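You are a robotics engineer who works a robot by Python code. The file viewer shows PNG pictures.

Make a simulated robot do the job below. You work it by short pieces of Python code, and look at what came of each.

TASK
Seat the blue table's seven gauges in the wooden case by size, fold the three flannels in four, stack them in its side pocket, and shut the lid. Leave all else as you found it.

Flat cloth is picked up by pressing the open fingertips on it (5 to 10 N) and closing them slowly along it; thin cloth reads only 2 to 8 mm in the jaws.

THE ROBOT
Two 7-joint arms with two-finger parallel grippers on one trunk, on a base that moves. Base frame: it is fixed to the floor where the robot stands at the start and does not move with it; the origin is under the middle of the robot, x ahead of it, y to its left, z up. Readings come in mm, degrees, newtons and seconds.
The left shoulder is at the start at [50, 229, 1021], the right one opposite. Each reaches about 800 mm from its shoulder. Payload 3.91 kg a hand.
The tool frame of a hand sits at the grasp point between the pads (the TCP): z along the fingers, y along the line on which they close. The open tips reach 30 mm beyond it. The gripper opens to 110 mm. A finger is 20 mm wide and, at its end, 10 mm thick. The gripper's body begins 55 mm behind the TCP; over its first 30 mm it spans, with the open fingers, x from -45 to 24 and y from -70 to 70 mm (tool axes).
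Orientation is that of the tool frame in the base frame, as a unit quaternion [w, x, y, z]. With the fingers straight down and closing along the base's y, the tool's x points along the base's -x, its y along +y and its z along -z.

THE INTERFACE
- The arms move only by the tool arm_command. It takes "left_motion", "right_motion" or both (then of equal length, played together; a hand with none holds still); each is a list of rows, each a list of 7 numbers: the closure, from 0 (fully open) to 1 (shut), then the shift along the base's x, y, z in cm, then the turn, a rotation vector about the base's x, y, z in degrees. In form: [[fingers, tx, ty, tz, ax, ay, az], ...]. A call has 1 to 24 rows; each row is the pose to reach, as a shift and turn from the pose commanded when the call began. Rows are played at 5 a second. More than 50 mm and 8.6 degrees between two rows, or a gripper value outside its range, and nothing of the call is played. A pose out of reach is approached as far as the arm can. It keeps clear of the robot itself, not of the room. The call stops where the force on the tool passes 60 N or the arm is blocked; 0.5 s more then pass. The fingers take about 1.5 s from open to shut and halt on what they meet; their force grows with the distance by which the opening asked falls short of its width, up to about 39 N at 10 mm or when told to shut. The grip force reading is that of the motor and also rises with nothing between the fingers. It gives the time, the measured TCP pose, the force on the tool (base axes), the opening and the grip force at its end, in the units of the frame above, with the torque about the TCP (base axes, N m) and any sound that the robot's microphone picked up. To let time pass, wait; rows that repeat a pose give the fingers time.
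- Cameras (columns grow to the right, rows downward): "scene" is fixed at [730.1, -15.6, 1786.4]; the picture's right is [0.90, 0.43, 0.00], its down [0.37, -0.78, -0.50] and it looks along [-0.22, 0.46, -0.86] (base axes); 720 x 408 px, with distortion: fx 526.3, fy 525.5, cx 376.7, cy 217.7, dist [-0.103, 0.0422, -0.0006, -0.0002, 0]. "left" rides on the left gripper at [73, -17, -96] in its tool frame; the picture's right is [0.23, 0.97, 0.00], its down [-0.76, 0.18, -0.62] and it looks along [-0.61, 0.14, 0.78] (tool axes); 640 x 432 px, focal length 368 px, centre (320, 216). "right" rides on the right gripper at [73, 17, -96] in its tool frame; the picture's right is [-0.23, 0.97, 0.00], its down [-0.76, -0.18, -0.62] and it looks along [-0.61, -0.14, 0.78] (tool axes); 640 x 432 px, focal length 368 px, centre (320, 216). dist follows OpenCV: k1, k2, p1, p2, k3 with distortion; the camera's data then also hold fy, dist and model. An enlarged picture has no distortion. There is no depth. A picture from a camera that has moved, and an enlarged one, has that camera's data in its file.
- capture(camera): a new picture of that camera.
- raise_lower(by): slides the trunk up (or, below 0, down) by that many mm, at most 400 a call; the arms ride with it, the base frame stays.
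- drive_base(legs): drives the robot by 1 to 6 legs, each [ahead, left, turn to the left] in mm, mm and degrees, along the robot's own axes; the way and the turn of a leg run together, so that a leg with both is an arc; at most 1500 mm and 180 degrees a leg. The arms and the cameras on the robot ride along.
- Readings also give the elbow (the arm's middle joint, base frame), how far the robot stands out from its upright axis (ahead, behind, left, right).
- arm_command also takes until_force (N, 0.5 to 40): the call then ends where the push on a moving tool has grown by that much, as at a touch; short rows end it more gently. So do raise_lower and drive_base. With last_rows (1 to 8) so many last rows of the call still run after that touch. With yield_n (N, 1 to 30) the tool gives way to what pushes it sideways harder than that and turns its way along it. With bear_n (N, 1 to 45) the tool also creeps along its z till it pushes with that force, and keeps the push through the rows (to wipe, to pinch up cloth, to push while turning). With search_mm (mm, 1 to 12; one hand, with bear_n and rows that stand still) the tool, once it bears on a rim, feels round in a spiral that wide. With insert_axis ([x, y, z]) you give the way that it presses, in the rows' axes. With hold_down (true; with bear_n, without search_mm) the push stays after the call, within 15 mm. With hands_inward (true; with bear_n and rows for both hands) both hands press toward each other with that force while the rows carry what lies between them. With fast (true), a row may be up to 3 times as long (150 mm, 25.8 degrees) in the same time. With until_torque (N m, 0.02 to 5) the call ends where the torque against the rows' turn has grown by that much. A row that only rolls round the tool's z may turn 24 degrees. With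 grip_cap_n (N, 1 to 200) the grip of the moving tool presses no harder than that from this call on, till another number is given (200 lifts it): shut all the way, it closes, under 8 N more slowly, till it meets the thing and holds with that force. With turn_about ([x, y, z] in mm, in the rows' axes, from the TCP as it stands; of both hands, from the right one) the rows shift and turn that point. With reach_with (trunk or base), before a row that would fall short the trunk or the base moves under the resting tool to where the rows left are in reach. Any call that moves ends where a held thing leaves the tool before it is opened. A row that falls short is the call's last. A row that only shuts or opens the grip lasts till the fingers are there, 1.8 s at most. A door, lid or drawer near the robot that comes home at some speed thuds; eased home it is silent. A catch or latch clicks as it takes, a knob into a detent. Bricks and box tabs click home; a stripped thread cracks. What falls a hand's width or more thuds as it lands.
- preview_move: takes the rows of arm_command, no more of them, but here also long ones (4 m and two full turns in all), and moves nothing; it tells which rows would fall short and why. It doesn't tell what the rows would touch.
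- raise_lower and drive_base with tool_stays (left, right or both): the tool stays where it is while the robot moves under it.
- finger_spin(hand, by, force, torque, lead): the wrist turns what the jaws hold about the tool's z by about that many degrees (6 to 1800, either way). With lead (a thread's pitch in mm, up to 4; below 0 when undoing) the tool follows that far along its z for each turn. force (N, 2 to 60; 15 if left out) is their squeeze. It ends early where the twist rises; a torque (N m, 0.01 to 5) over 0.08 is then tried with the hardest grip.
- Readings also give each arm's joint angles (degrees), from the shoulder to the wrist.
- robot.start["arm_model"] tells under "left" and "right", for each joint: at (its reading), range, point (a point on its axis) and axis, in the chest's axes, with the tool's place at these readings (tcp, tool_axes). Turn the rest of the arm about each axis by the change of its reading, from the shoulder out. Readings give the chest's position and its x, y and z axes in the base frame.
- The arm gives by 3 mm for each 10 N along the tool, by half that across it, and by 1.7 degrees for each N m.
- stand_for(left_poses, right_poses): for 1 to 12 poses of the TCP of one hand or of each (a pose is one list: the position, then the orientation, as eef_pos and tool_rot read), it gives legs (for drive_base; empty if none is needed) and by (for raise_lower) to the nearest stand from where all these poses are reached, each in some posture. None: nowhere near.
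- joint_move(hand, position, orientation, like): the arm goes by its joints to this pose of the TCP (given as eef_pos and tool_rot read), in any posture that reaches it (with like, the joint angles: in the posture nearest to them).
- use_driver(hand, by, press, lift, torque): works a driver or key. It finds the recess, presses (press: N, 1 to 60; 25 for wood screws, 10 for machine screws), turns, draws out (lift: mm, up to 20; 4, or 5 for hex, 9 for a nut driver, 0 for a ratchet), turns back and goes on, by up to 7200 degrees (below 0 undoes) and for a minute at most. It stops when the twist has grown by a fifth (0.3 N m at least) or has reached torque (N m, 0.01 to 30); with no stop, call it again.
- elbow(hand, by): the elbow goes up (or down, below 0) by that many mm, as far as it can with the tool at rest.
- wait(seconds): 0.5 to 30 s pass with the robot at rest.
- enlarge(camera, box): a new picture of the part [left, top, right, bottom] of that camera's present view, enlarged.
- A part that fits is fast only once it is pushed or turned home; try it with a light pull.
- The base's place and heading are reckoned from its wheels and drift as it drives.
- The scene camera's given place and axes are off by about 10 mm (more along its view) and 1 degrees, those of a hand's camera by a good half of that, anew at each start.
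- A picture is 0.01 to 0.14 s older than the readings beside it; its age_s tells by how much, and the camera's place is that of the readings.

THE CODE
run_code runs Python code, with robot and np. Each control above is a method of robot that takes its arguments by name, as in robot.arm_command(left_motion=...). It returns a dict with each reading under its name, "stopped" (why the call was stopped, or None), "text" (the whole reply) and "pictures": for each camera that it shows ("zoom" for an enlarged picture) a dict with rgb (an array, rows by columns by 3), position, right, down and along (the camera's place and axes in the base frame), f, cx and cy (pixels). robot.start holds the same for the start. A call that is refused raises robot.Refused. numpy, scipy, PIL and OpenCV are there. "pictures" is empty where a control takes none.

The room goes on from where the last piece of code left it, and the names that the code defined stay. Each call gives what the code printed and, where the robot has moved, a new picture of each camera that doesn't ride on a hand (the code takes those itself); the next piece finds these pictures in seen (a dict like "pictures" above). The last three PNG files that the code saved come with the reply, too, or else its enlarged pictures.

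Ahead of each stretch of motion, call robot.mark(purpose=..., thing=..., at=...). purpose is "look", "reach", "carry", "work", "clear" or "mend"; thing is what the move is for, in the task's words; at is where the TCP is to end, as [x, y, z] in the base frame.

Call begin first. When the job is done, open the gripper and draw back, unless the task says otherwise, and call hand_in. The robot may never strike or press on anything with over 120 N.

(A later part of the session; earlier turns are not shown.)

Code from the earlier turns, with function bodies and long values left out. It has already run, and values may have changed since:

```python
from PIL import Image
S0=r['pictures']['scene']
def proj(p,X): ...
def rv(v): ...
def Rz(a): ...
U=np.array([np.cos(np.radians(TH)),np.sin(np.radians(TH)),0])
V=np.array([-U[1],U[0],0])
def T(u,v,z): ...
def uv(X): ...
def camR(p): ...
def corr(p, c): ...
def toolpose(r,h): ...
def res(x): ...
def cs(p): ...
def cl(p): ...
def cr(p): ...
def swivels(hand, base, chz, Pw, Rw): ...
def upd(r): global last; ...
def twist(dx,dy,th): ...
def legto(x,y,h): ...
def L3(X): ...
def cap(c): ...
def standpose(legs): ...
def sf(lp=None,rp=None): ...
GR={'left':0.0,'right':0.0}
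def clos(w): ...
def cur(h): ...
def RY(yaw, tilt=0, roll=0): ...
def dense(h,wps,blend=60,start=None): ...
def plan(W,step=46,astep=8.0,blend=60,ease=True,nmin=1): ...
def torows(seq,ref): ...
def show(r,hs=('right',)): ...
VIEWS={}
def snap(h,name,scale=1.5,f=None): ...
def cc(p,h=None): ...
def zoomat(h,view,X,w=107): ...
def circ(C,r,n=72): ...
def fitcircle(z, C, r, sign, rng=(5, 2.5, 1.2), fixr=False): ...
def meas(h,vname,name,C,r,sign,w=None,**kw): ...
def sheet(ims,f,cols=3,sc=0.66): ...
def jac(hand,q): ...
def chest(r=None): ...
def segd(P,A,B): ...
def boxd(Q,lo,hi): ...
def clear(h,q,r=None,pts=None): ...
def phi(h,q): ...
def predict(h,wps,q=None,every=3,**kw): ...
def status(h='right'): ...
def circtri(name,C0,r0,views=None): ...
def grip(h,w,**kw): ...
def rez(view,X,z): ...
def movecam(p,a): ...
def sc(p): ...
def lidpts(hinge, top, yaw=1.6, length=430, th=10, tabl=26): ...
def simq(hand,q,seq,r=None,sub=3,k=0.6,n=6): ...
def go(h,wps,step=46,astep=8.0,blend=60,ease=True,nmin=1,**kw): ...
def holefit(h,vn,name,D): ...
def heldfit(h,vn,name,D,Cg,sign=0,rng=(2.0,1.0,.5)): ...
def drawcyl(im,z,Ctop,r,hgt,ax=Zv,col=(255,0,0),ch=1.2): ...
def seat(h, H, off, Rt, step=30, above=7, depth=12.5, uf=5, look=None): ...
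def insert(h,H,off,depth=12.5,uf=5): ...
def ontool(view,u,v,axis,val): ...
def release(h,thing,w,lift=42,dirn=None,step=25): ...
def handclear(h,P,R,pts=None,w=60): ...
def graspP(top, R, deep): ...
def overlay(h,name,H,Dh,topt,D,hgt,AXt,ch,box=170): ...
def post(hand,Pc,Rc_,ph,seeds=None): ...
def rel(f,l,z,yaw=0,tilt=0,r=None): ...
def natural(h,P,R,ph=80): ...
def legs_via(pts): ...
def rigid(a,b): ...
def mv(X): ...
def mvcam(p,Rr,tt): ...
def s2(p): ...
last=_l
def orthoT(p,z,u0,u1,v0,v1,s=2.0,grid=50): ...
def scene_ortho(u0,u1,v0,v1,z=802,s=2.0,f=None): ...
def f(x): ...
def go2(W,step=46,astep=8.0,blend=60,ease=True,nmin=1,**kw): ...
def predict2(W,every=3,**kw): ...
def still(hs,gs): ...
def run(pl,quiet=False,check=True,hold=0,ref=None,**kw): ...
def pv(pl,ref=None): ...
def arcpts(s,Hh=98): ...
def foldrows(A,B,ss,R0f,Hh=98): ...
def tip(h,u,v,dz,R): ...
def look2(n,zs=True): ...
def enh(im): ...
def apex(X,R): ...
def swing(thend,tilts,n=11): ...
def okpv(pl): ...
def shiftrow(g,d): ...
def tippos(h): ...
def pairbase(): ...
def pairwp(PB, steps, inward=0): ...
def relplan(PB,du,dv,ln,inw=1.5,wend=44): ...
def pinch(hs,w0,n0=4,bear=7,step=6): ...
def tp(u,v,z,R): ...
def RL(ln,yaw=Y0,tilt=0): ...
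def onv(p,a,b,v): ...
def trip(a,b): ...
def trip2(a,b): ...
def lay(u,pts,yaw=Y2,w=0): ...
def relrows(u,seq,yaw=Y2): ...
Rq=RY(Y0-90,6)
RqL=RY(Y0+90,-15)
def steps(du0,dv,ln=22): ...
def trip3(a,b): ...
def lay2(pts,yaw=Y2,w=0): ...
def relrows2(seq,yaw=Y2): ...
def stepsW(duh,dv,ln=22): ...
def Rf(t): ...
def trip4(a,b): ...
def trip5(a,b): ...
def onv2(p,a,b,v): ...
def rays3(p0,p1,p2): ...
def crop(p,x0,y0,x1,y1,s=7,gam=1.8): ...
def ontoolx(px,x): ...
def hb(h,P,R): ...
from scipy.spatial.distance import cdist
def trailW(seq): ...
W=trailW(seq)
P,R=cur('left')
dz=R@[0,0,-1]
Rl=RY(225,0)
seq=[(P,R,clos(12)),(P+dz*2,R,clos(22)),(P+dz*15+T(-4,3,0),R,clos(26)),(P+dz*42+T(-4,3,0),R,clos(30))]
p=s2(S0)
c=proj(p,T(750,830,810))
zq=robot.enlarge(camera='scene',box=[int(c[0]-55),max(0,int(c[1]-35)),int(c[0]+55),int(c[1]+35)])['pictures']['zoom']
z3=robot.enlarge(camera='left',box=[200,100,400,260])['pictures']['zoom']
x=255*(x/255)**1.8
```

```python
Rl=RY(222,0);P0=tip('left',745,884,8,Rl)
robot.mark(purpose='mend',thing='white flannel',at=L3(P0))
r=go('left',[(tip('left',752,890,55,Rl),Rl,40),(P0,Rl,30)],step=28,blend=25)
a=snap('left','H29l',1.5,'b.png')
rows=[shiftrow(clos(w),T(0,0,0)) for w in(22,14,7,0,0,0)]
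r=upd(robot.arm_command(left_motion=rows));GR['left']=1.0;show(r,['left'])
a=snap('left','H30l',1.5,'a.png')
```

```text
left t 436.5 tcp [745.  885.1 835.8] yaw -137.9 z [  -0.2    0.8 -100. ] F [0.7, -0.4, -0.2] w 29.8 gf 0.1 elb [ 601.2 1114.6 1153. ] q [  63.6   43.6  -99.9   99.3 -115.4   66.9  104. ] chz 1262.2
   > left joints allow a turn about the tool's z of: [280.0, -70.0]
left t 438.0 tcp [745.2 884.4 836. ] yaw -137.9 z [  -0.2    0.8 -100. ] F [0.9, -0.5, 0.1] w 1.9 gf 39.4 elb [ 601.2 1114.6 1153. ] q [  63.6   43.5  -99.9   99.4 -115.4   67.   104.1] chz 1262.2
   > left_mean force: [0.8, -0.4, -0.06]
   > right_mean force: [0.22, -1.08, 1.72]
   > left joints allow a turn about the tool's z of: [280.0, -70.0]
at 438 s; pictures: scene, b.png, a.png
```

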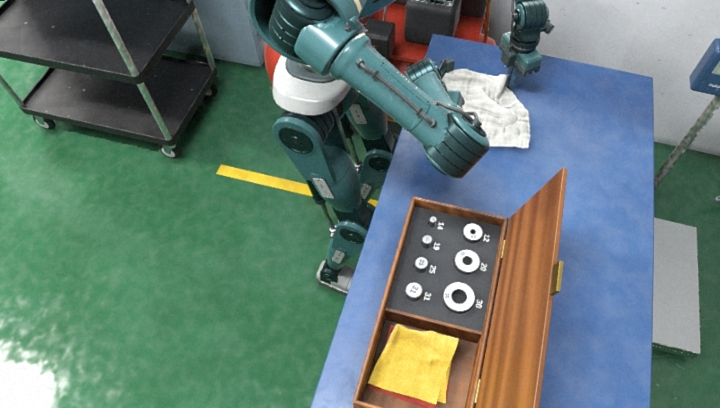

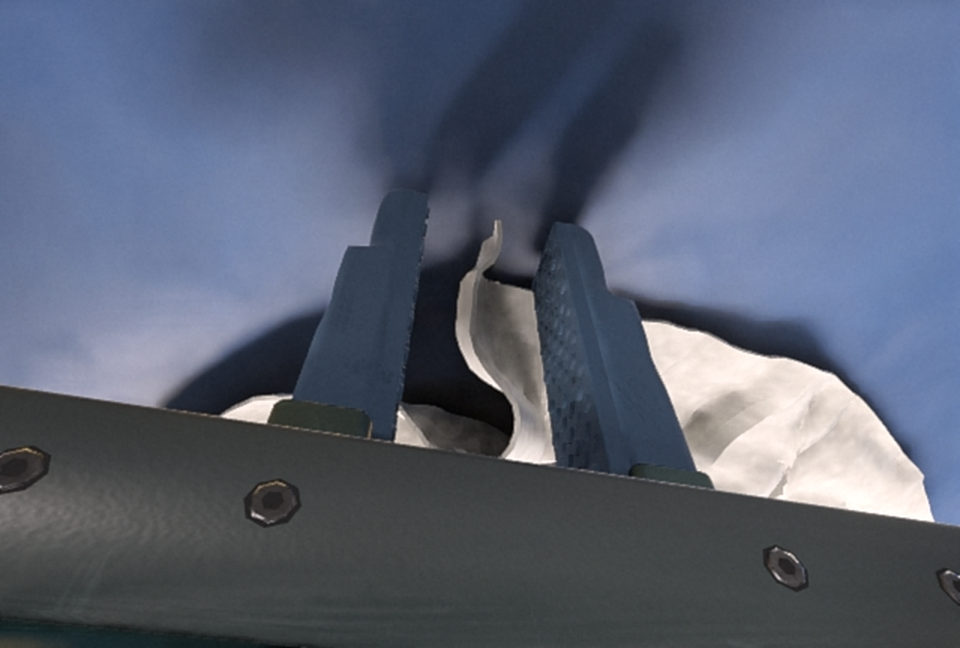

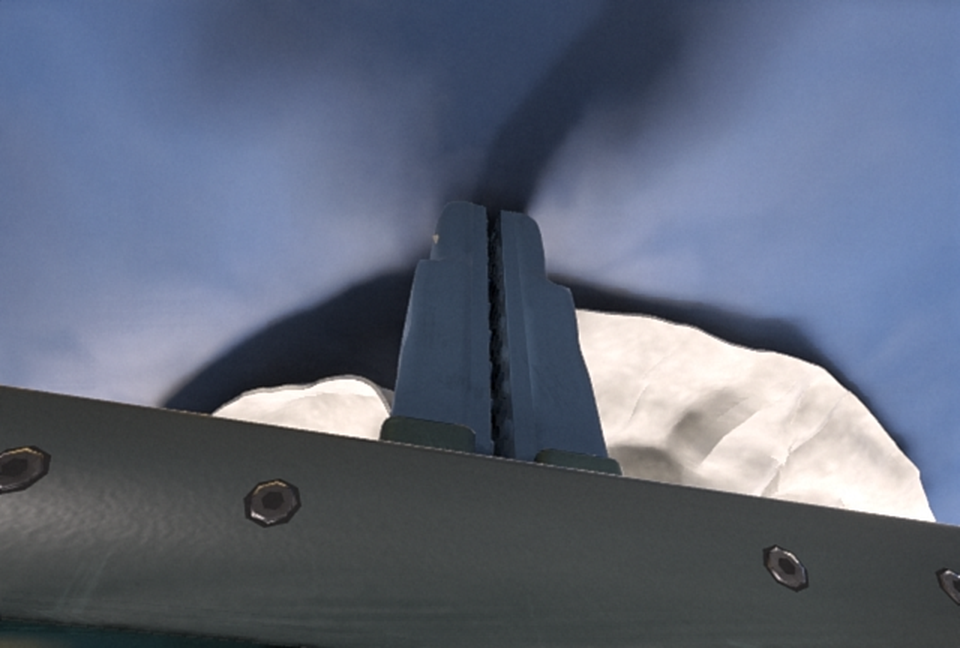

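```python
P,R=cur('left');t0=uv(tippos('left'))
pts=np.array([[745,884],[790,893],[825,899],[845,910],[862,925]],float);s_=np.concatenate([[0],np.cumsum(np.linalg.norm(np.diff(pts,axis=0),axis=1))])
ss=np.arange(6,s_[-1],6.0);rows=[shiftrow(1.0,T(np.interp(x,s_,pts[:,0])-745,np.interp(x,s_,pts[:,1])-884,0)) for x in ss];print(len(rows))
robot.mark(purpose='mend',thing='white flannel',at=L3(T(842,908,836)))
r=upd(robot.arm_command(left_motion=rows,until_force=3.0));show(r,['left','right'])
a,b=look2('H31')
im,zp=scene_ortho(560,940,600,980,z=806,s=2.4,f='b.png')
```

```text
21
left t 444.0 tcp [860.8 923.3 836.5] yaw -138.0 z [  -0.2    0.6 -100. ] F [-1.1, -2.5, -0.3] w 1.9 gf 38.6 elb [ 635.  1073.6 1154. ] q [  66.5   34.2  -95.7   69.4 -102.8   66.    80. ] chz 1262.3
right t 444.0 tcp [620.  687.  839.4] yaw -90.2 z [ 30.2  25.5 -91.8] F [1.7, 1.0, 1.6] w 2.0 gf 39.0 elb [ 673.6  385.1 1130.8] q [  66.2   16.8 -123.1  117.9 -156.4   66.1   34.1] chz 1262.3
   > left joints allow a turn about the tool's z of: [250.0, -90.0]
   > stopped in row 21 (left hand): the force on the tool changed by as much as was asked; the commanded pose now lies on the row's line, as far along as the tool got
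at 444 s; pictures: scene, a.png, b.png
```

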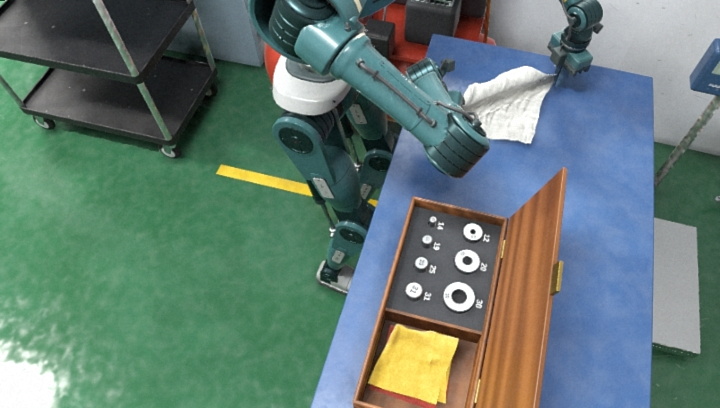

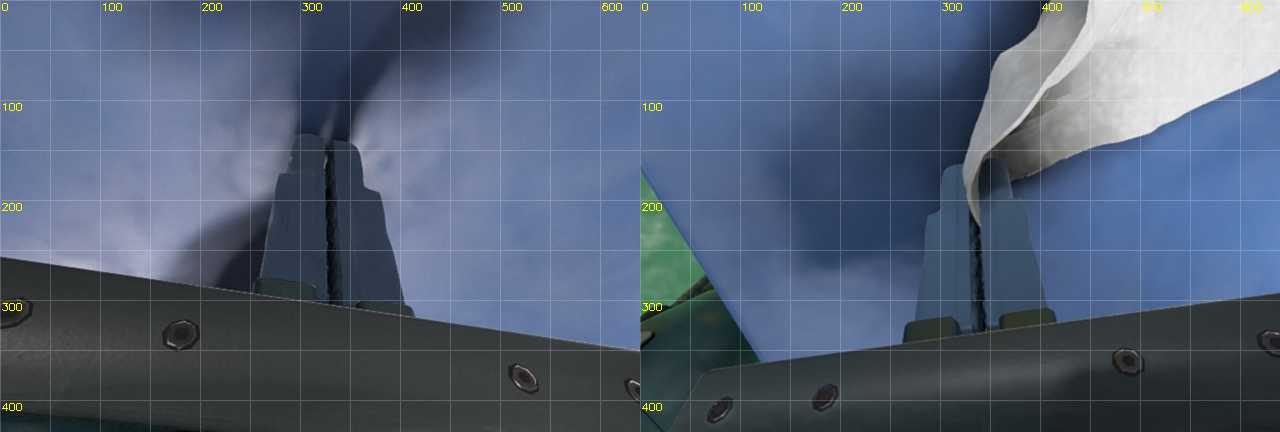

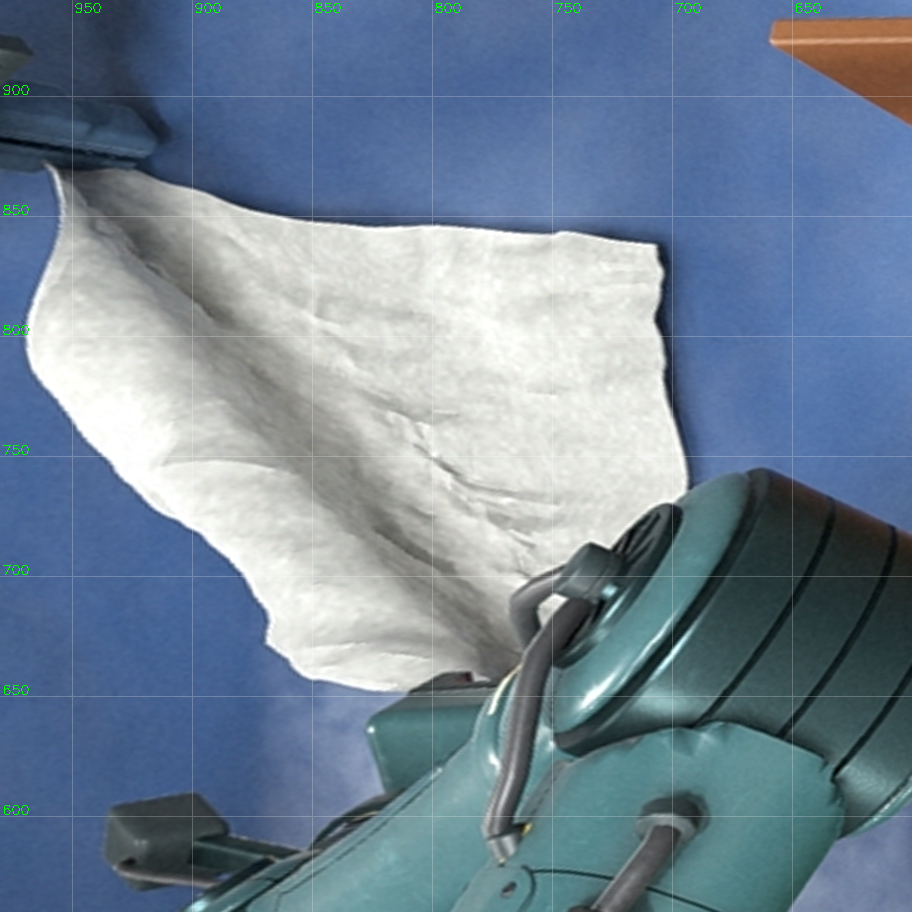

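```python
P,R=cur('left');t0=tippos('left');ax=(U+V)/np.sqrt(2)
def leanD(a_): return rv(-ax*a_)@R
print(uv(leanD(35)@[0,0,-100]))
seq=[(t0+T(-1,-1,1.5*k_/4)-leanD(8*k_)@[0,0,30],leanD(8*k_),1.0) for k_ in(1,2,3,4)]
Pn,Rn,_=seq[-1];dz=Rn@[0,0,-1]
seq+=[(Pn+T(0,0,2),Rn,clos(10)),(Pn+T(0,0,5),Rn,clos(18)),(Pn+T(8,8,8)+dz*6,Rn,clos(22)),(Pn+T(14,14,12)+dz*30,Rn,clos(26))]
robot.mark(purpose='mend',thing='white flannel',at=L3(T(670,915,935)))
r=run({'left':seq},quiet=True)
Rl=RY(300,0)
wps=[(T(790,960,935),RY(250,0),60),(T(690,925,935),RY(262,0),100)]
qs=predict('left',wps,every=3)
```

```text
[-40.5  40.   82.2]
0 [845.  959.4 877.7] err 0 phi 84 elb [ 545.2 1165.1 1167.6] clr [649.9 744.2 553.9 482.7] [  59.   58.  -87.   91. -102.   39.   77.]
3 [810.1 959.3 912.7] err 0 phi 88 elb [ 558.8 1162.7 1185.9] clr [649.9 738.9 514.2 479.9] [  66.   57.  -88.   99. -108.   64.  105.]
6 [744.6 944.1 934.9] err 0 phi 89 elb [ 555.3 1167.3 1193.8] clr [649.9 745.5 487.6 467.1] [  68.   58.  -89.  111. -108.   78.  129.]
8 [690. 925. 935.] err 0 phi 90 elb [ 538.7 1176.3 1191. ] clr [649.9 759.9 484.8 460.7] [  65.   61.  -89.  123. -112.   79.  145.]
at 446 s; pictures: scene
```

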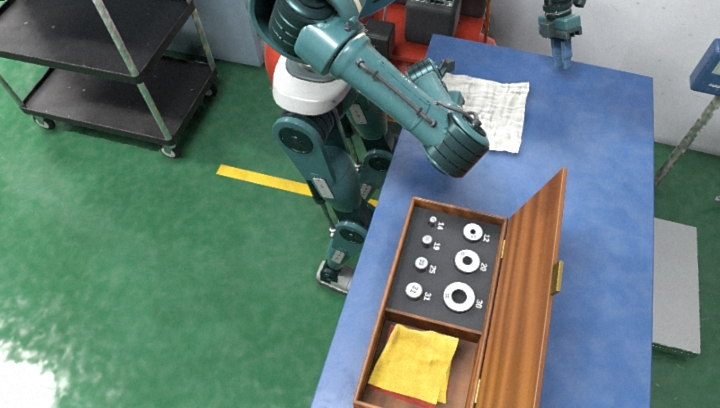

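```python
a,b=look2('H32')
im,zp=scene_ortho(540,920,600,980,z=806,s=2.4,f='b.png');show(last,['left','right'])
```

```text
left t 446.0 tcp [851.3 959.3 871.1] yaw -138.3 z [ 37.3 -37.  -85.1] F [0.5, -0.5, 0.0] w 26.0 gf 0.1 elb [ 544.9 1163.7 1162.9] q [ 57.   57.1 -86.5  88.3 -97.9  34.8  68.9] chz 1262.3
right t 446.0 tcp [619.6 686.5 839.4] yaw -90.1 z [ 30.1  25.4 -91.9] F [0.1, -1.0, 1.2] w 1.9 gf 38.7 elb [ 674.5  384.9 1131. ] q [  66.2   16.8 -123.1  117.9 -156.3   66.1   34. ] chz 1262.3
   > left joints allow a turn about the tool's z of: [240.0, -100.0]
at 446 s; pictures: a.png, b.png
```

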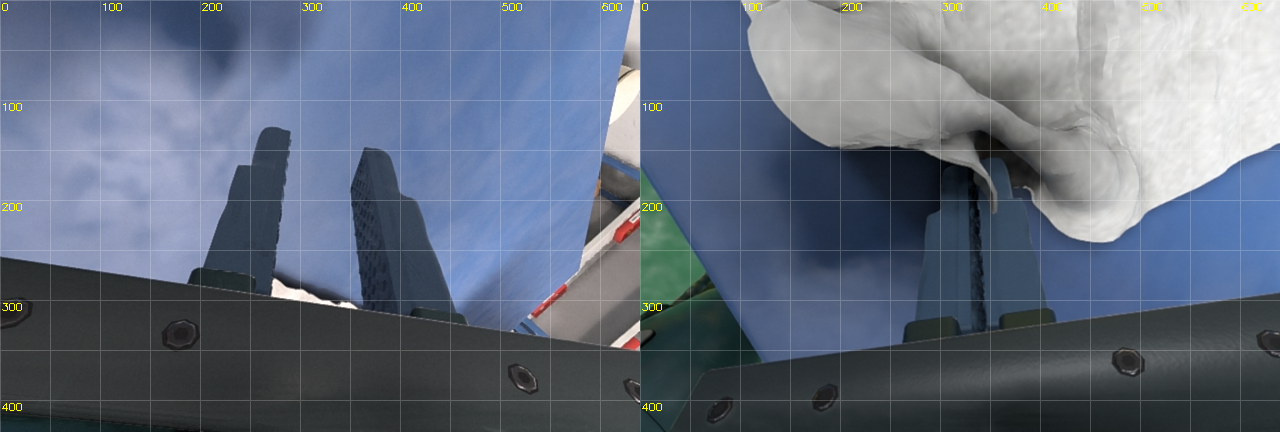

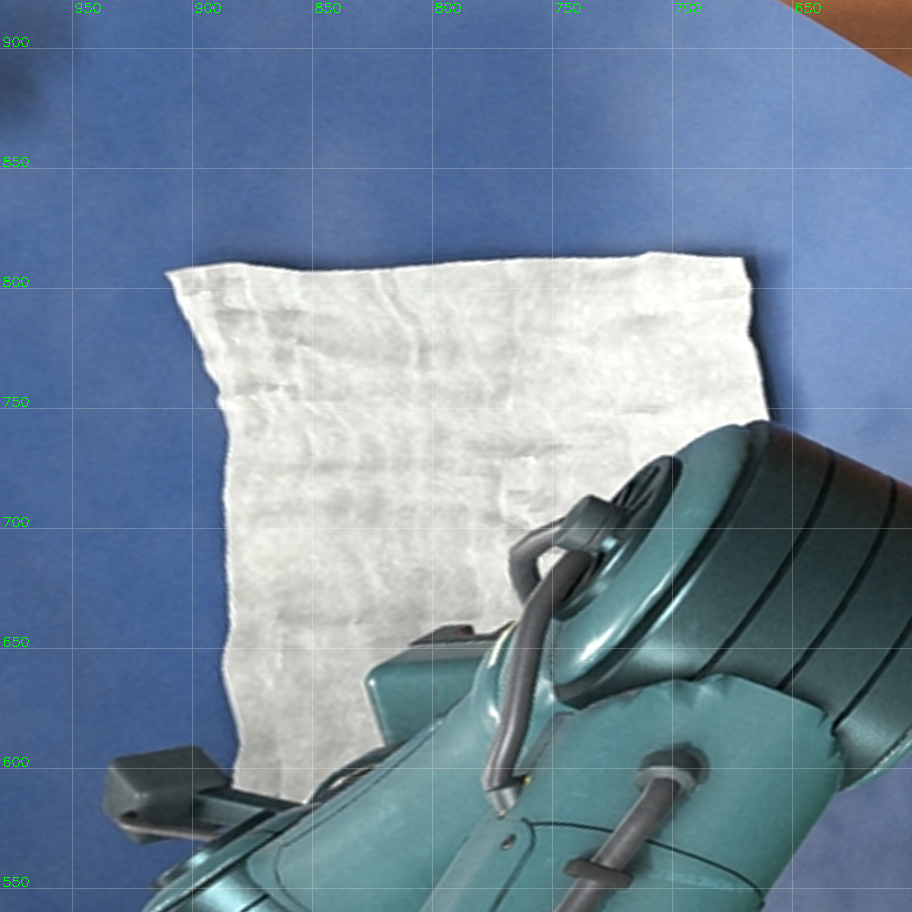

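```python
P,R=cur('right');t0=tippos('right');print(uv(t0))
def RB(ln): return rv(-V*ln)@RY(-90,-15)
def tb(u,v,z,ln): return (T(u,v,z)-RB(ln)@[0,0,30],RB(ln))
seq=[(*tb(620,689,814,16),1.0),(*tb(604,682,814,13),1.0),(*tb(590,676,813,11),1.0),(*tb(584,673,813,10),1.0),(*tb(584,673,815,10),clos(12)),(*tb(583,673,818,10),clos(20)),(*tb(577,670,833,8),clos(22)),(*tb(576,668,862,5),clos(30)),(*tb(590,664,895,2),clos(38))]
print(robot.preview_move(right_motion=torows(seq,cur('right')))['text'])
```

```text
[628.7 694.1 811.8]
every row is in reach
at 446 s; pictures: scene
```

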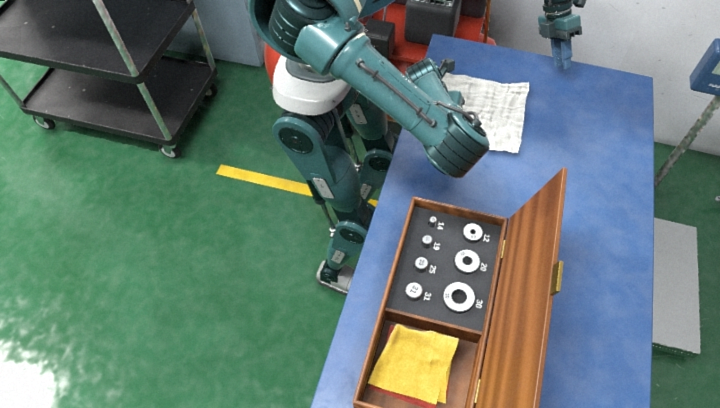

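```python
robot.mark(purpose='mend',thing='white flannel',at=L3(seq[3][0]))
r=run({'right':seq},quiet=True)
W={'right':[(tip('right',630,660,100,Rq),Rq,42),(tip('right',672,660,90,Rq),Rq,42)],
   'left':[(T(780,950,945),RY(170,0),40),(tip('left',672,885,95,RqL),RqL,42)]}
robot.mark(purpose='reach',thing='white flannel',at=L3(tip('right',672,665,0,Rq)))
r=go2(W)
a,b=look2('H33')
ia=orthoT(cc(a),800,510,840,760,960,2.4);ib=orthoT(cc(b),804,510,840,600,800,2.4);Image.fromarray(np.hstack([ia,ib])).save('c.png')
im,zp=scene_ortho(520,900,600,980,z=806,s=2.0,f='b.png')
```

```text
right t 452.6 tcp [671.6 663.3 925.3] yaw -89.4 z [ -0.4 -10.6 -99.4] F [0.4, -0.9, 0.3] w 41.0 gf 0.1 elb [ 706.7  406.7 1227.2] q [  84.9   13.1 -113.4  109.4 -102.1   74.7    9.9] chz 1262.3
left t 452.6 tcp [672.  892.7 922.3] yaw -269.5 z [  0.5 -25.9 -96.6] F [0.7, -0.4, -0.2] w 41.0 gf 0.0 elb [ 528.4 1185.9 1206.9] q [  70.    64.7 -100.6  124.2 -106.6   58.5  -29.4] chz 1262.3
   > left joints allow a turn about the tool's z of: [140.0, -200.0]
   > right joints allow a turn about the tool's z of: [180.0, -180.0]
at 453 s; pictures: scene, a.png, c.png, b.png
```

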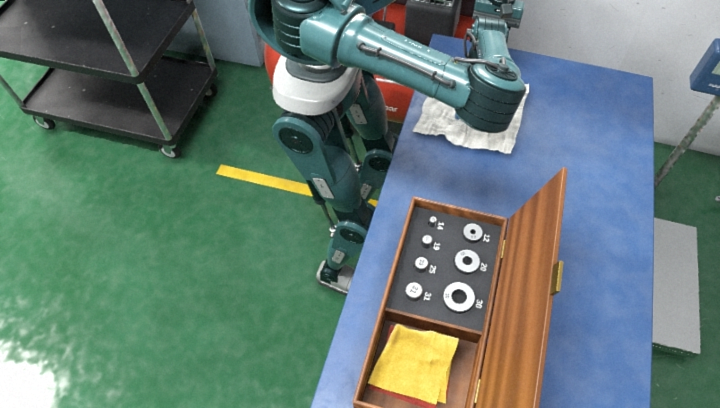

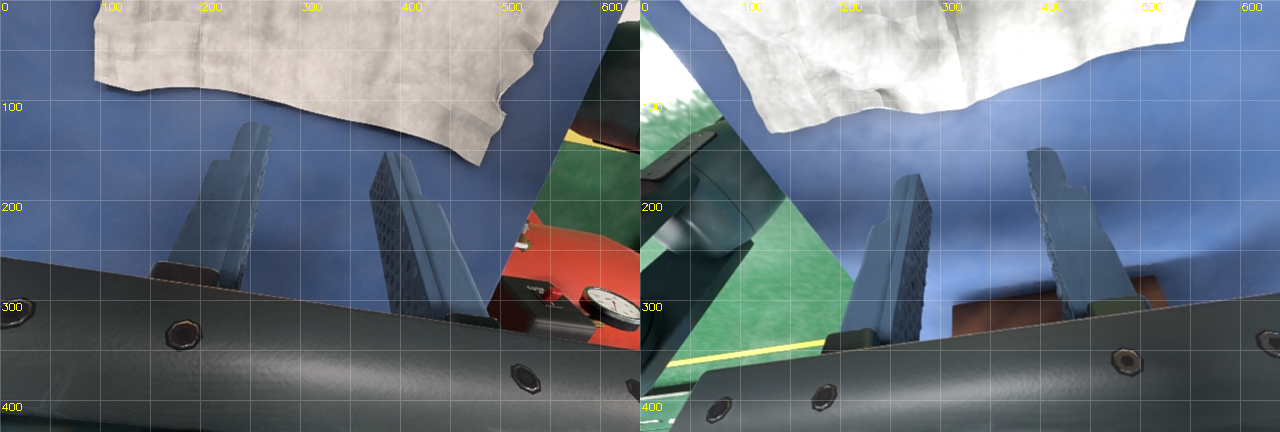

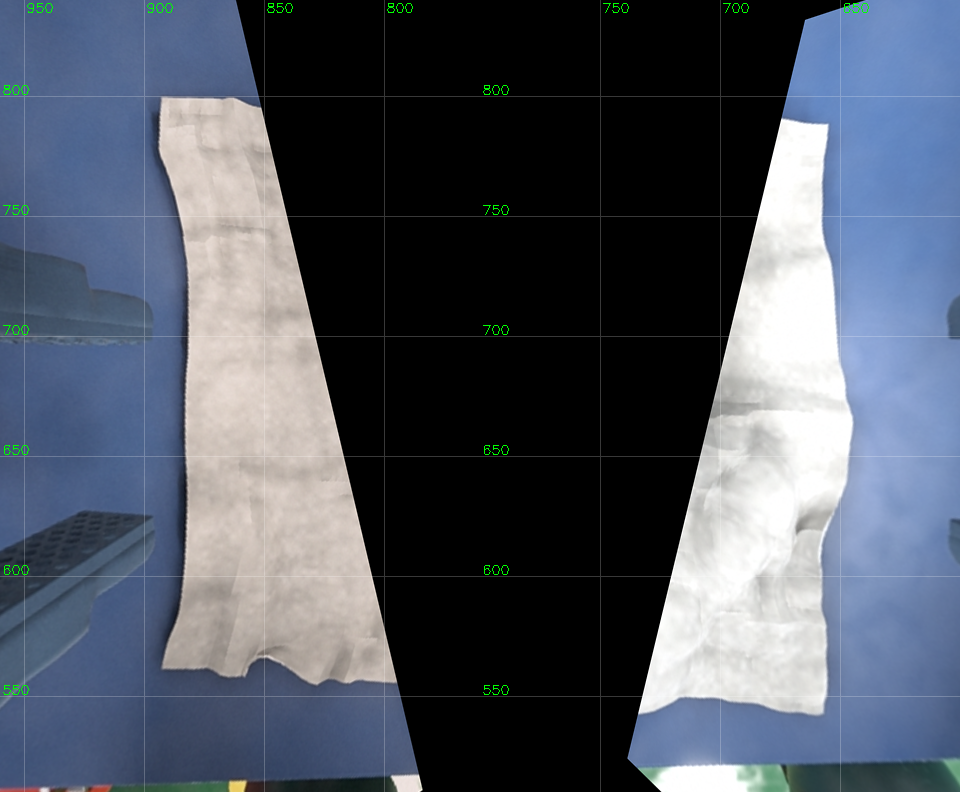

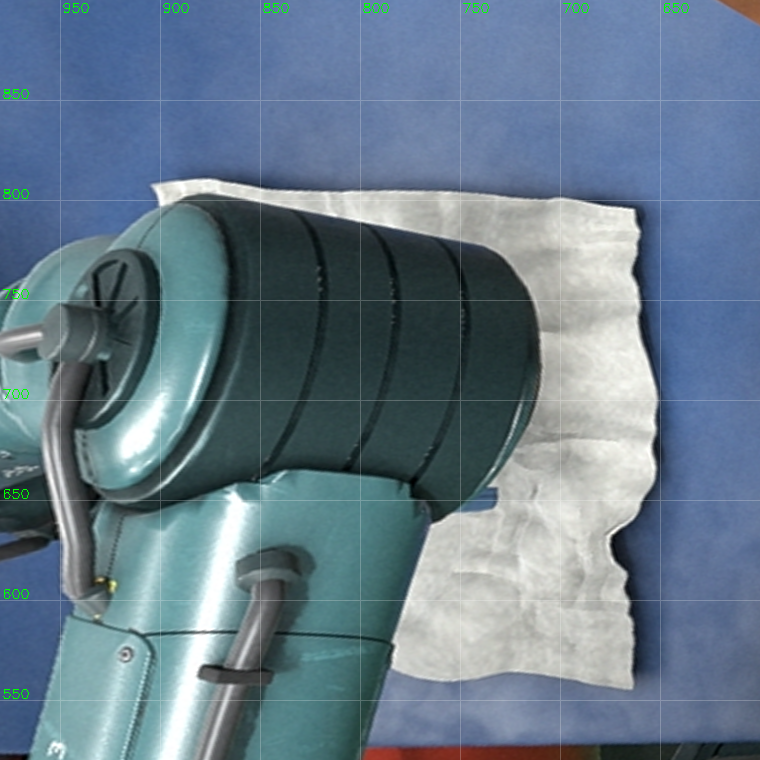

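```python
Rq2=RY(-92,-3);RqL2=RY(88,-16)
Pr=tip('right',667,660,8,Rq2);Pl=tip('left',679,870,9,RqL2)
print('gap',cdist(hb('right',Pr,Rq2),hb('left',Pl,RqL2)).min(),'before',cdist(hb('right',tip('right',743,775,7,Rq),Rq),hb('left',tip('left',742,1006,7,RqL),RqL)).min())
robot.mark(purpose='reach',thing='white flannel',at=L3(Pr))
r=go2({'right':[(Pr,Rq2,42)],'left':[(Pl,RqL2,42)]},step=35)
if r and not r['stopped']:
    robot.mark(purpose='work',thing='white flannel',at=L3(Pr-[0,0,8]))
    r=pinch(['right','left'],42,n0=5)
print(uv(tippos('right')),uv(tippos('left')))
a,b=look2('H34')
ia=orthoT(cc(a),800,520,820,760,940,2.2);ib=orthoT(cc(b),803,520,820,610,790,2.2);Image.fromarray(np.hstack([ia,ib])).save('c.png')
```

```text
gap 53.279071666878885 before 49.737674373192334
right t 454.0 tcp [667.  658.3 842.9] yaw -91.9 z [  0.1   5.2 -99.9] F [0.2, -0.7, 0.5] w 41.0 gf 0.0 elb [ 691.7  385.  1175.8] q [  75.2   17.  -119.1  105.4 -115.7   60.2   11.4] chz 1262.5
left t 454.0 tcp [678.9 878.5 836.4] yaw -271.9 z [ -1.2 -27.3 -96.2] F [0.4, -0.3, -0.2] w 41.0 gf 0.1 elb [ 555.1 1158.9 1168.8] q [  62.3   55.6 -105.3  111.2 -111.8   48.4  -32.6] chz 1262.5
   > left joints allow a turn about the tool's z of: [150.0, -210.0]
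   > right joints allow a turn about the tool's z of: [210.0, -200.0]
right t 472.4 tcp [666.4 659.  834.9] yaw -91.9 z [  0.4   5.2 -99.9] F [-0.4, -1.1, 7.8] w 2.2 gf 37.7 elb [ 690.2  387.3 1170.1] q [  74.    16.6 -119.3  104.2 -116.7   59.8   11.4] chz 1262.2
left t 472.4 tcp [679.8 876.  831.8] yaw -271.9 z [ -0.6 -27.8 -96.1] F [1.0, 0.2, 6.3] w 2.2 gf 39.5 elb [ 556.9 1156.7 1165. ] q [  61.3   54.9 -105.   110.5 -112.7   47.8  -32.3] chz 1262.2
   > left_mean force: [0.1, -0.2, 7.08]
   > right_mean force: [0.2, -1.02, 6.71]
   > left joints allow a turn about the tool's z of: [150.0, -210.0]
   > right joints allow a turn about the tool's z of: [210.0, -200.0]
[666.5 660.6 804.9] [679.6 867.6 803. ]
at 472 s; pictures: scene, a.png, c.png
```

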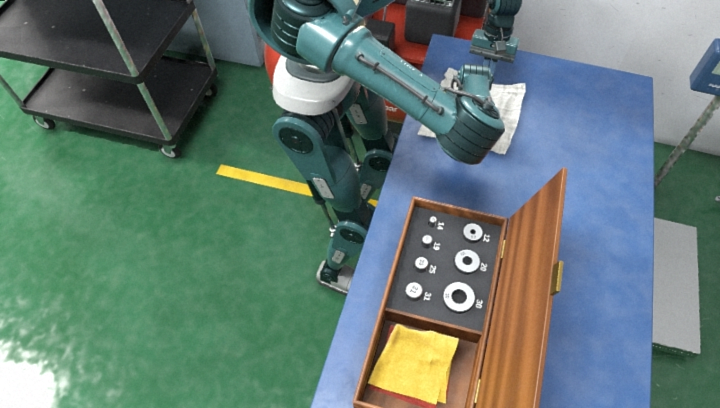

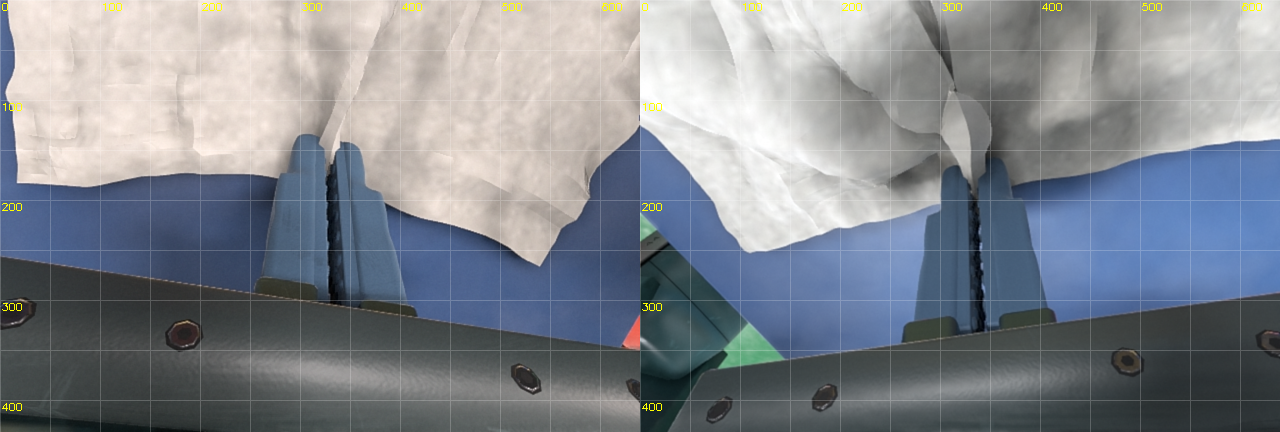

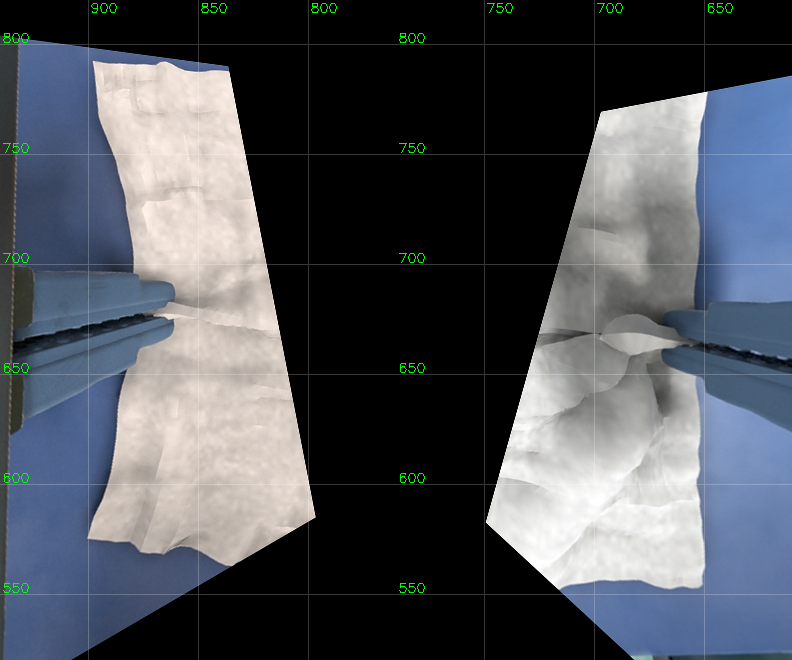

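```python
print(uv(tippos('right')),uv(tippos('left')),last['right_grip_width'],last['left_grip_width'],GR)
PB=pairbase();q0={h:uv(PB[h][0]) for h in PB}
W={}
for h,sg in(('right',-1),('left',1)):
    t0,R0_=PB[h];duh=815-q0[h][0];W[h]=[]
    for k_,dz,out in((.06,50,0),(.33,118,2),(1,138,4)):
        Rr=Rz(2.8*k_)@R0_;W[h].append((t0+T(duh*k_,sg*out,dz)-Rr@[0,0,30],Rr,0))
robot.mark(purpose='work',thing='white flannel',at=L3(W['right'][-1][0]))
r=go2(W,step=26,blend=40)
a,b=look2('H35')
p=s2(S0);c=proj(p,T(820,760,870))
zq=robot.enlarge(camera='scene',box=[int(c[0]-70),int(c[1]-50),int(c[0]+70),int(c[1]+50)])['pictures']['zoom'];Image.fromarray(zq['rgb']).resize((1080,616)).save('b.png')
```

```text
[666.5 660.6 804.9] [679.6 867.6 803. ] 2.2 2.2 {'left': 1.0, 'right': 1.0}
right t 474.9 tcp [815.3 654.9 970. ] yaw -89.2 z [  0.1   5.1 -99.9] F [0.2, -0.8, 0.4] w 2.0 gf 37.8 elb [ 703.2  380.  1248. ] q [  88.4   18.2 -106.5   87.8  -90.    70.2  -20.2] chz 1262.1
left t 474.9 tcp [814.1 880.  966.4] yaw -269.3 z [ -0.1 -27.7 -96.1] F [0.4, -0.5, -0.3] w 2.2 gf 38.5 elb [ 602.1 1135.8 1214. ] q [ 77.6  49.  -93.6  96.4 -87.9  66.5 -45.2] chz 1262.1
   > left joints allow a turn about the tool's z of: [120.0, -210.0]
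   > right joints allow a turn about the tool's z of: [190.0, -150.0]
at 476 s; pictures: scene, a.png, b.png
```

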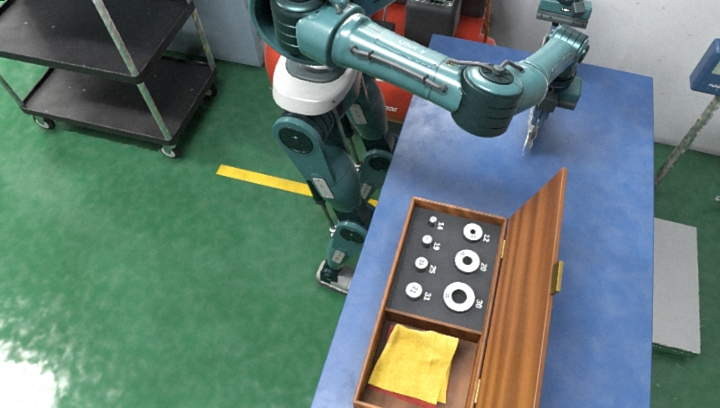

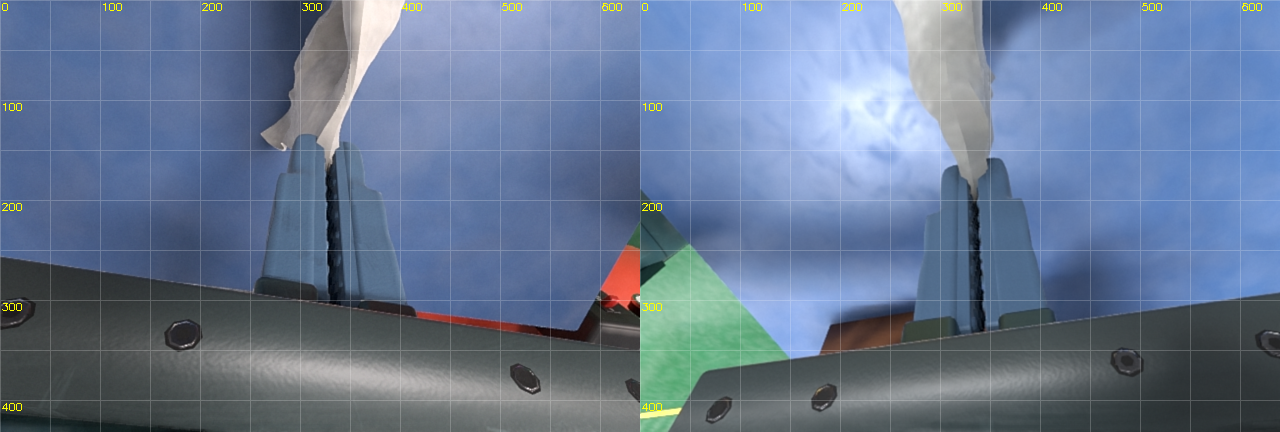

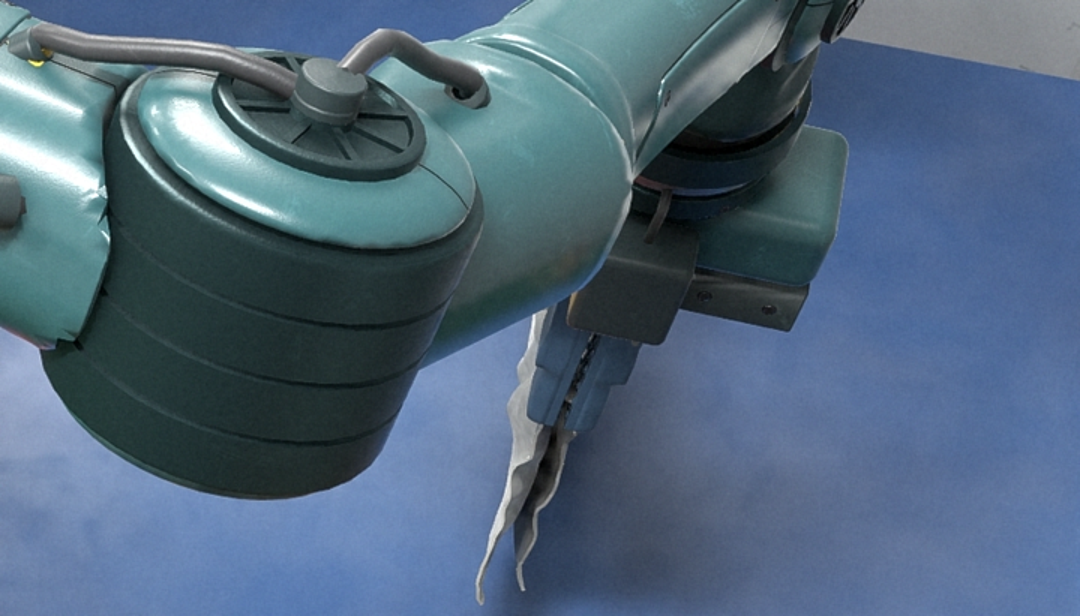

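```python
rows=[shiftrow(1.0,T(0,-d,0)) for d in (3,6,9,12,15)]
robot.mark(purpose='work',thing='white flannel',at=L3(cur('right')[0]+T(0,-10,0)))
r=upd(robot.arm_command(right_motion=rows,until_force=1.8));show(r,['right','left'])
PB={h:(T(*uv(tippos(h))[:2],q0[h][2]),cur(h)[1]) for h in('right','left')};print({h:uv(PB[h][0]) for h in PB})
ln=22;st=[(-18,0,118,ln*.15),(-48,0,99,ln*.4),(-92,0,54,ln*.75),(-128,0,22,ln),(-146,0,7,ln)]
W=pairwp(PB,st,1.0);W={h:[(P,R,0) for P,R in W[h]] for h in W}
robot.mark(purpose='work',thing='white flannel',at=L3(W['right'][-1][0]))
r=go2(W,step=20,blend=25)
if r and not r['stopped']:
    pl=relplan(PB,-146,0,22,inw=1.0)
    robot.mark(purpose='clear',thing='white flannel',at=L3(pl['right'][-1][0]))
    r=run(pl)
a,b=look2('H36')
im,zp=scene_ortho(560,900,580,960,z=806,s=2.0,f='b.png')
ia=orthoT(cc(a),803,600,860,760,960,2.5);ib=orthoT(cc(b),806,600,860,600,800,2.5);Image.fromarray(np.hstack([ia,ib])).save('c.png')
```

```text
right t 477.6 tcp [815.2 639.9 969.7] yaw -89.2 z [  0.2   4.9 -99.9] F [0.0, -0.7, 0.4] w 2.0 gf 38.1 elb [ 699.   367.5 1248.9] q [  88.6   20.7 -106.7   89.5  -90.3   69.9  -20.9] chz 1262.1
left t 477.6 tcp [814.  879.9 966.4] yaw -269.3 z [ -0.1 -27.7 -96.1] F [0.2, -0.7, -0.1] w 2.2 gf 39.0 elb [ 602.1 1135.8 1214. ] q [ 77.6  49.  -93.6  96.5 -87.9  66.5 -45.2] chz 1262.1
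   > right joints allow a turn about the tool's z of: [190.0, -150.0]
{'right': array([815.2, 641.4, 804.9]), 'left': array([814. , 871.6, 803. ])}
right t 480.6 tcp [658.1 641.2 839.6] yaw -89.0 z [ 37.5   5.2 -92.5] F [0.2, -1.1, 1.1] w 2.0 gf 37.6 elb [ 683.   381.5 1153.1] q [  71.    17.4 -125.1  116.3 -150.    73.    31.2] chz 1261.7
left t 480.6 tcp [657.7 878.9 836.6] yaw -268.9 z [ 35.9 -27.7 -89.1] F [0.7, -0.2, 0.2] w 2.2 gf 39.0 elb [ 505.  1179.7 1152.9] q [  48.5   62.7 -102.6  123.7 -160.8   43.7   -3.9] chz 1261.7
   > left joints allow a turn about the tool's z of: [170.0, -270.0]
   > right joints allow a turn about the tool's z of: [170.0, -230.0]
right t 482.4 tcp [667.3 640.3 935.5] yaw -89.1 z [  6.2   4.8 -99.7] F [0.5, -0.9, 0.4] w 43.5 gf 0.1 elb [ 693.2  351.3 1230. ] q [  85.2   23.6 -113.3  120.1 -111.5   68.8   11.9] chz 1261.8
left t 482.4 tcp [666.  878.9 932.1] yaw -269.3 z [  5.7 -27.6 -96. ] F [0.4, -0.6, -0.1] w 43.9 gf 0.2 elb [ 525.4 1186.5 1205. ] q [  68.7   65.1  -99.1  128.4 -111.5   58.1  -24.8] chz 1261.8
   > left joints allow a turn about the tool's z of: [150.0, -200.0]
   > right joints allow a turn about the tool's z of: [190.0, -190.0]
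at 482 s; pictures: scene, a.png, b.png, c.png
```

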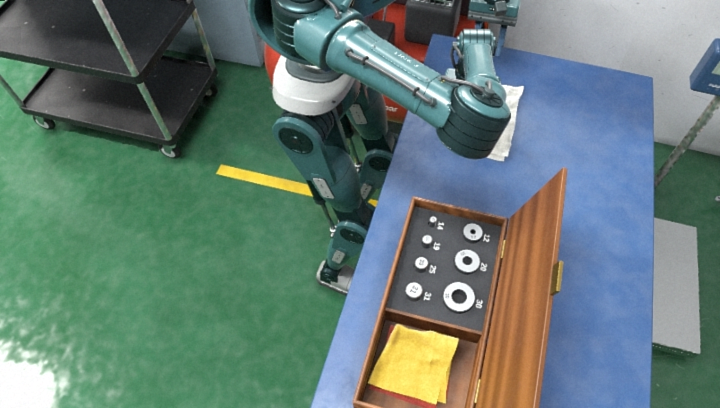

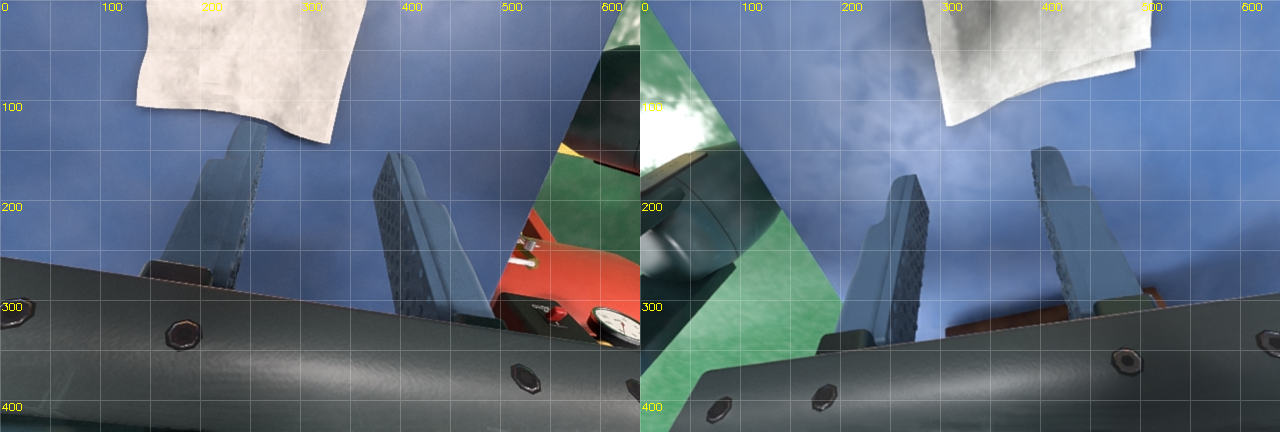

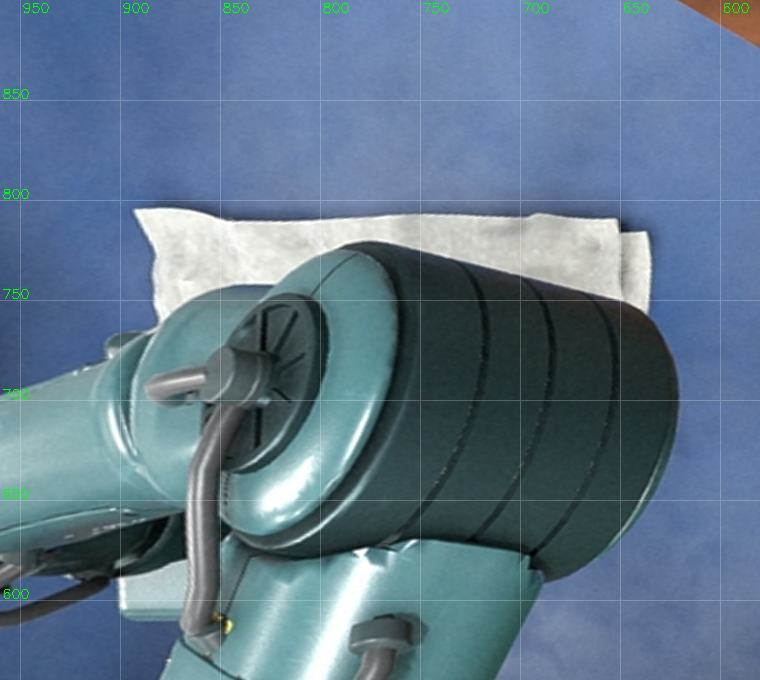

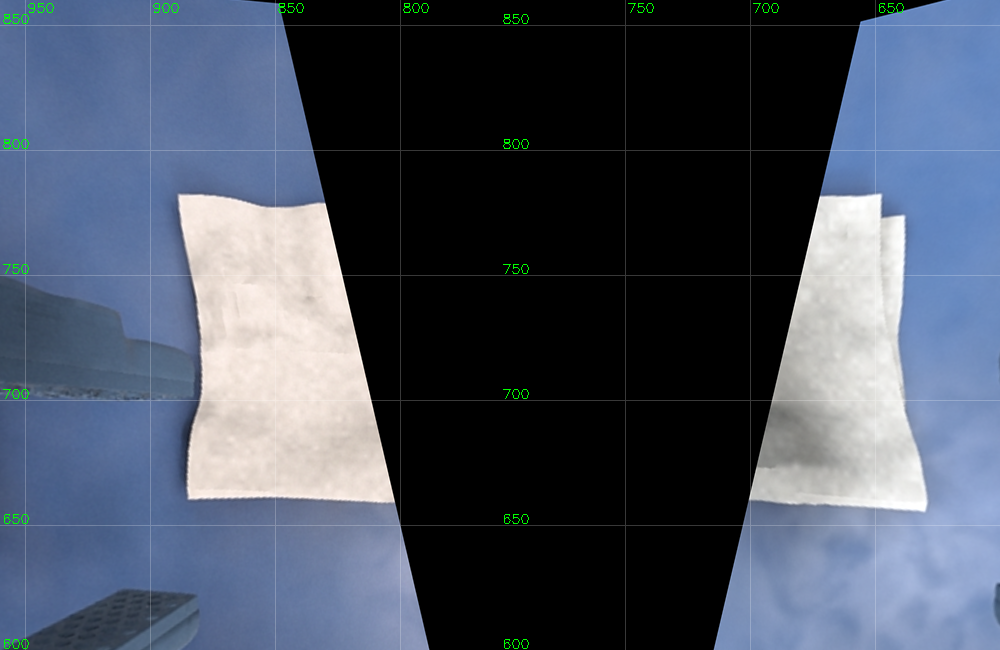

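```python
Ry=RY(-180.3);uP,vP=716,762
W={'right':[(tip('right',703,725,75,RY(-150)),RY(-150),60),(tip('right',uP,vP,45,Ry),Ry,68),(tip('right',uP,vP,12,Ry),Ry,68)],
   'left':[(T(655,955,965),RY(85,-12),70),(T(640,1020,990),RY(75,-8),100),(T(625,1040,1000),RY(70,-5),110)]}
robot.mark(purpose='reach',thing='white flannel',at=L3(tip('right',uP,vP,3,Ry)))
r=go2(W,blend=40)
b=snap('right','H37r',1.5,'a.png')
ib=orthoT(cc(b),806,600,860,610,910,2.5);Image.fromarray(ib).save('c.png')
```

```text
right t 485.7 tcp [716.1 761.9 846.5] yaw -180.4 z [   0.4    0.4 -100. ] F [0.2, -0.9, 0.5] w 66.6 gf 0.1 elb [ 681.5  477.9 1132. ] q [  65.9    0.  -104.    79.5 -112.4   72.8   87.4] chz 1262.6
left t 485.7 tcp [ 625.2 1040.5 1000. ] yaw 69.9 z [ -2.7  -8.5 -99.6] F [0.3, -0.7, -0.4] w 109.8 gf 0.2 elb [ 389.6 1221.9 1261. ] q [ 75.5  93.3 -92.4 131.4 -95.8  75.1 -72.9] chz 1262.6
   > left joints allow a turn about the tool's z of: [100.0, -240.0]
   > right joints allow a turn about the tool's z of: [110.0, -260.0]
at 486 s; pictures: scene, a.png, c.png
```

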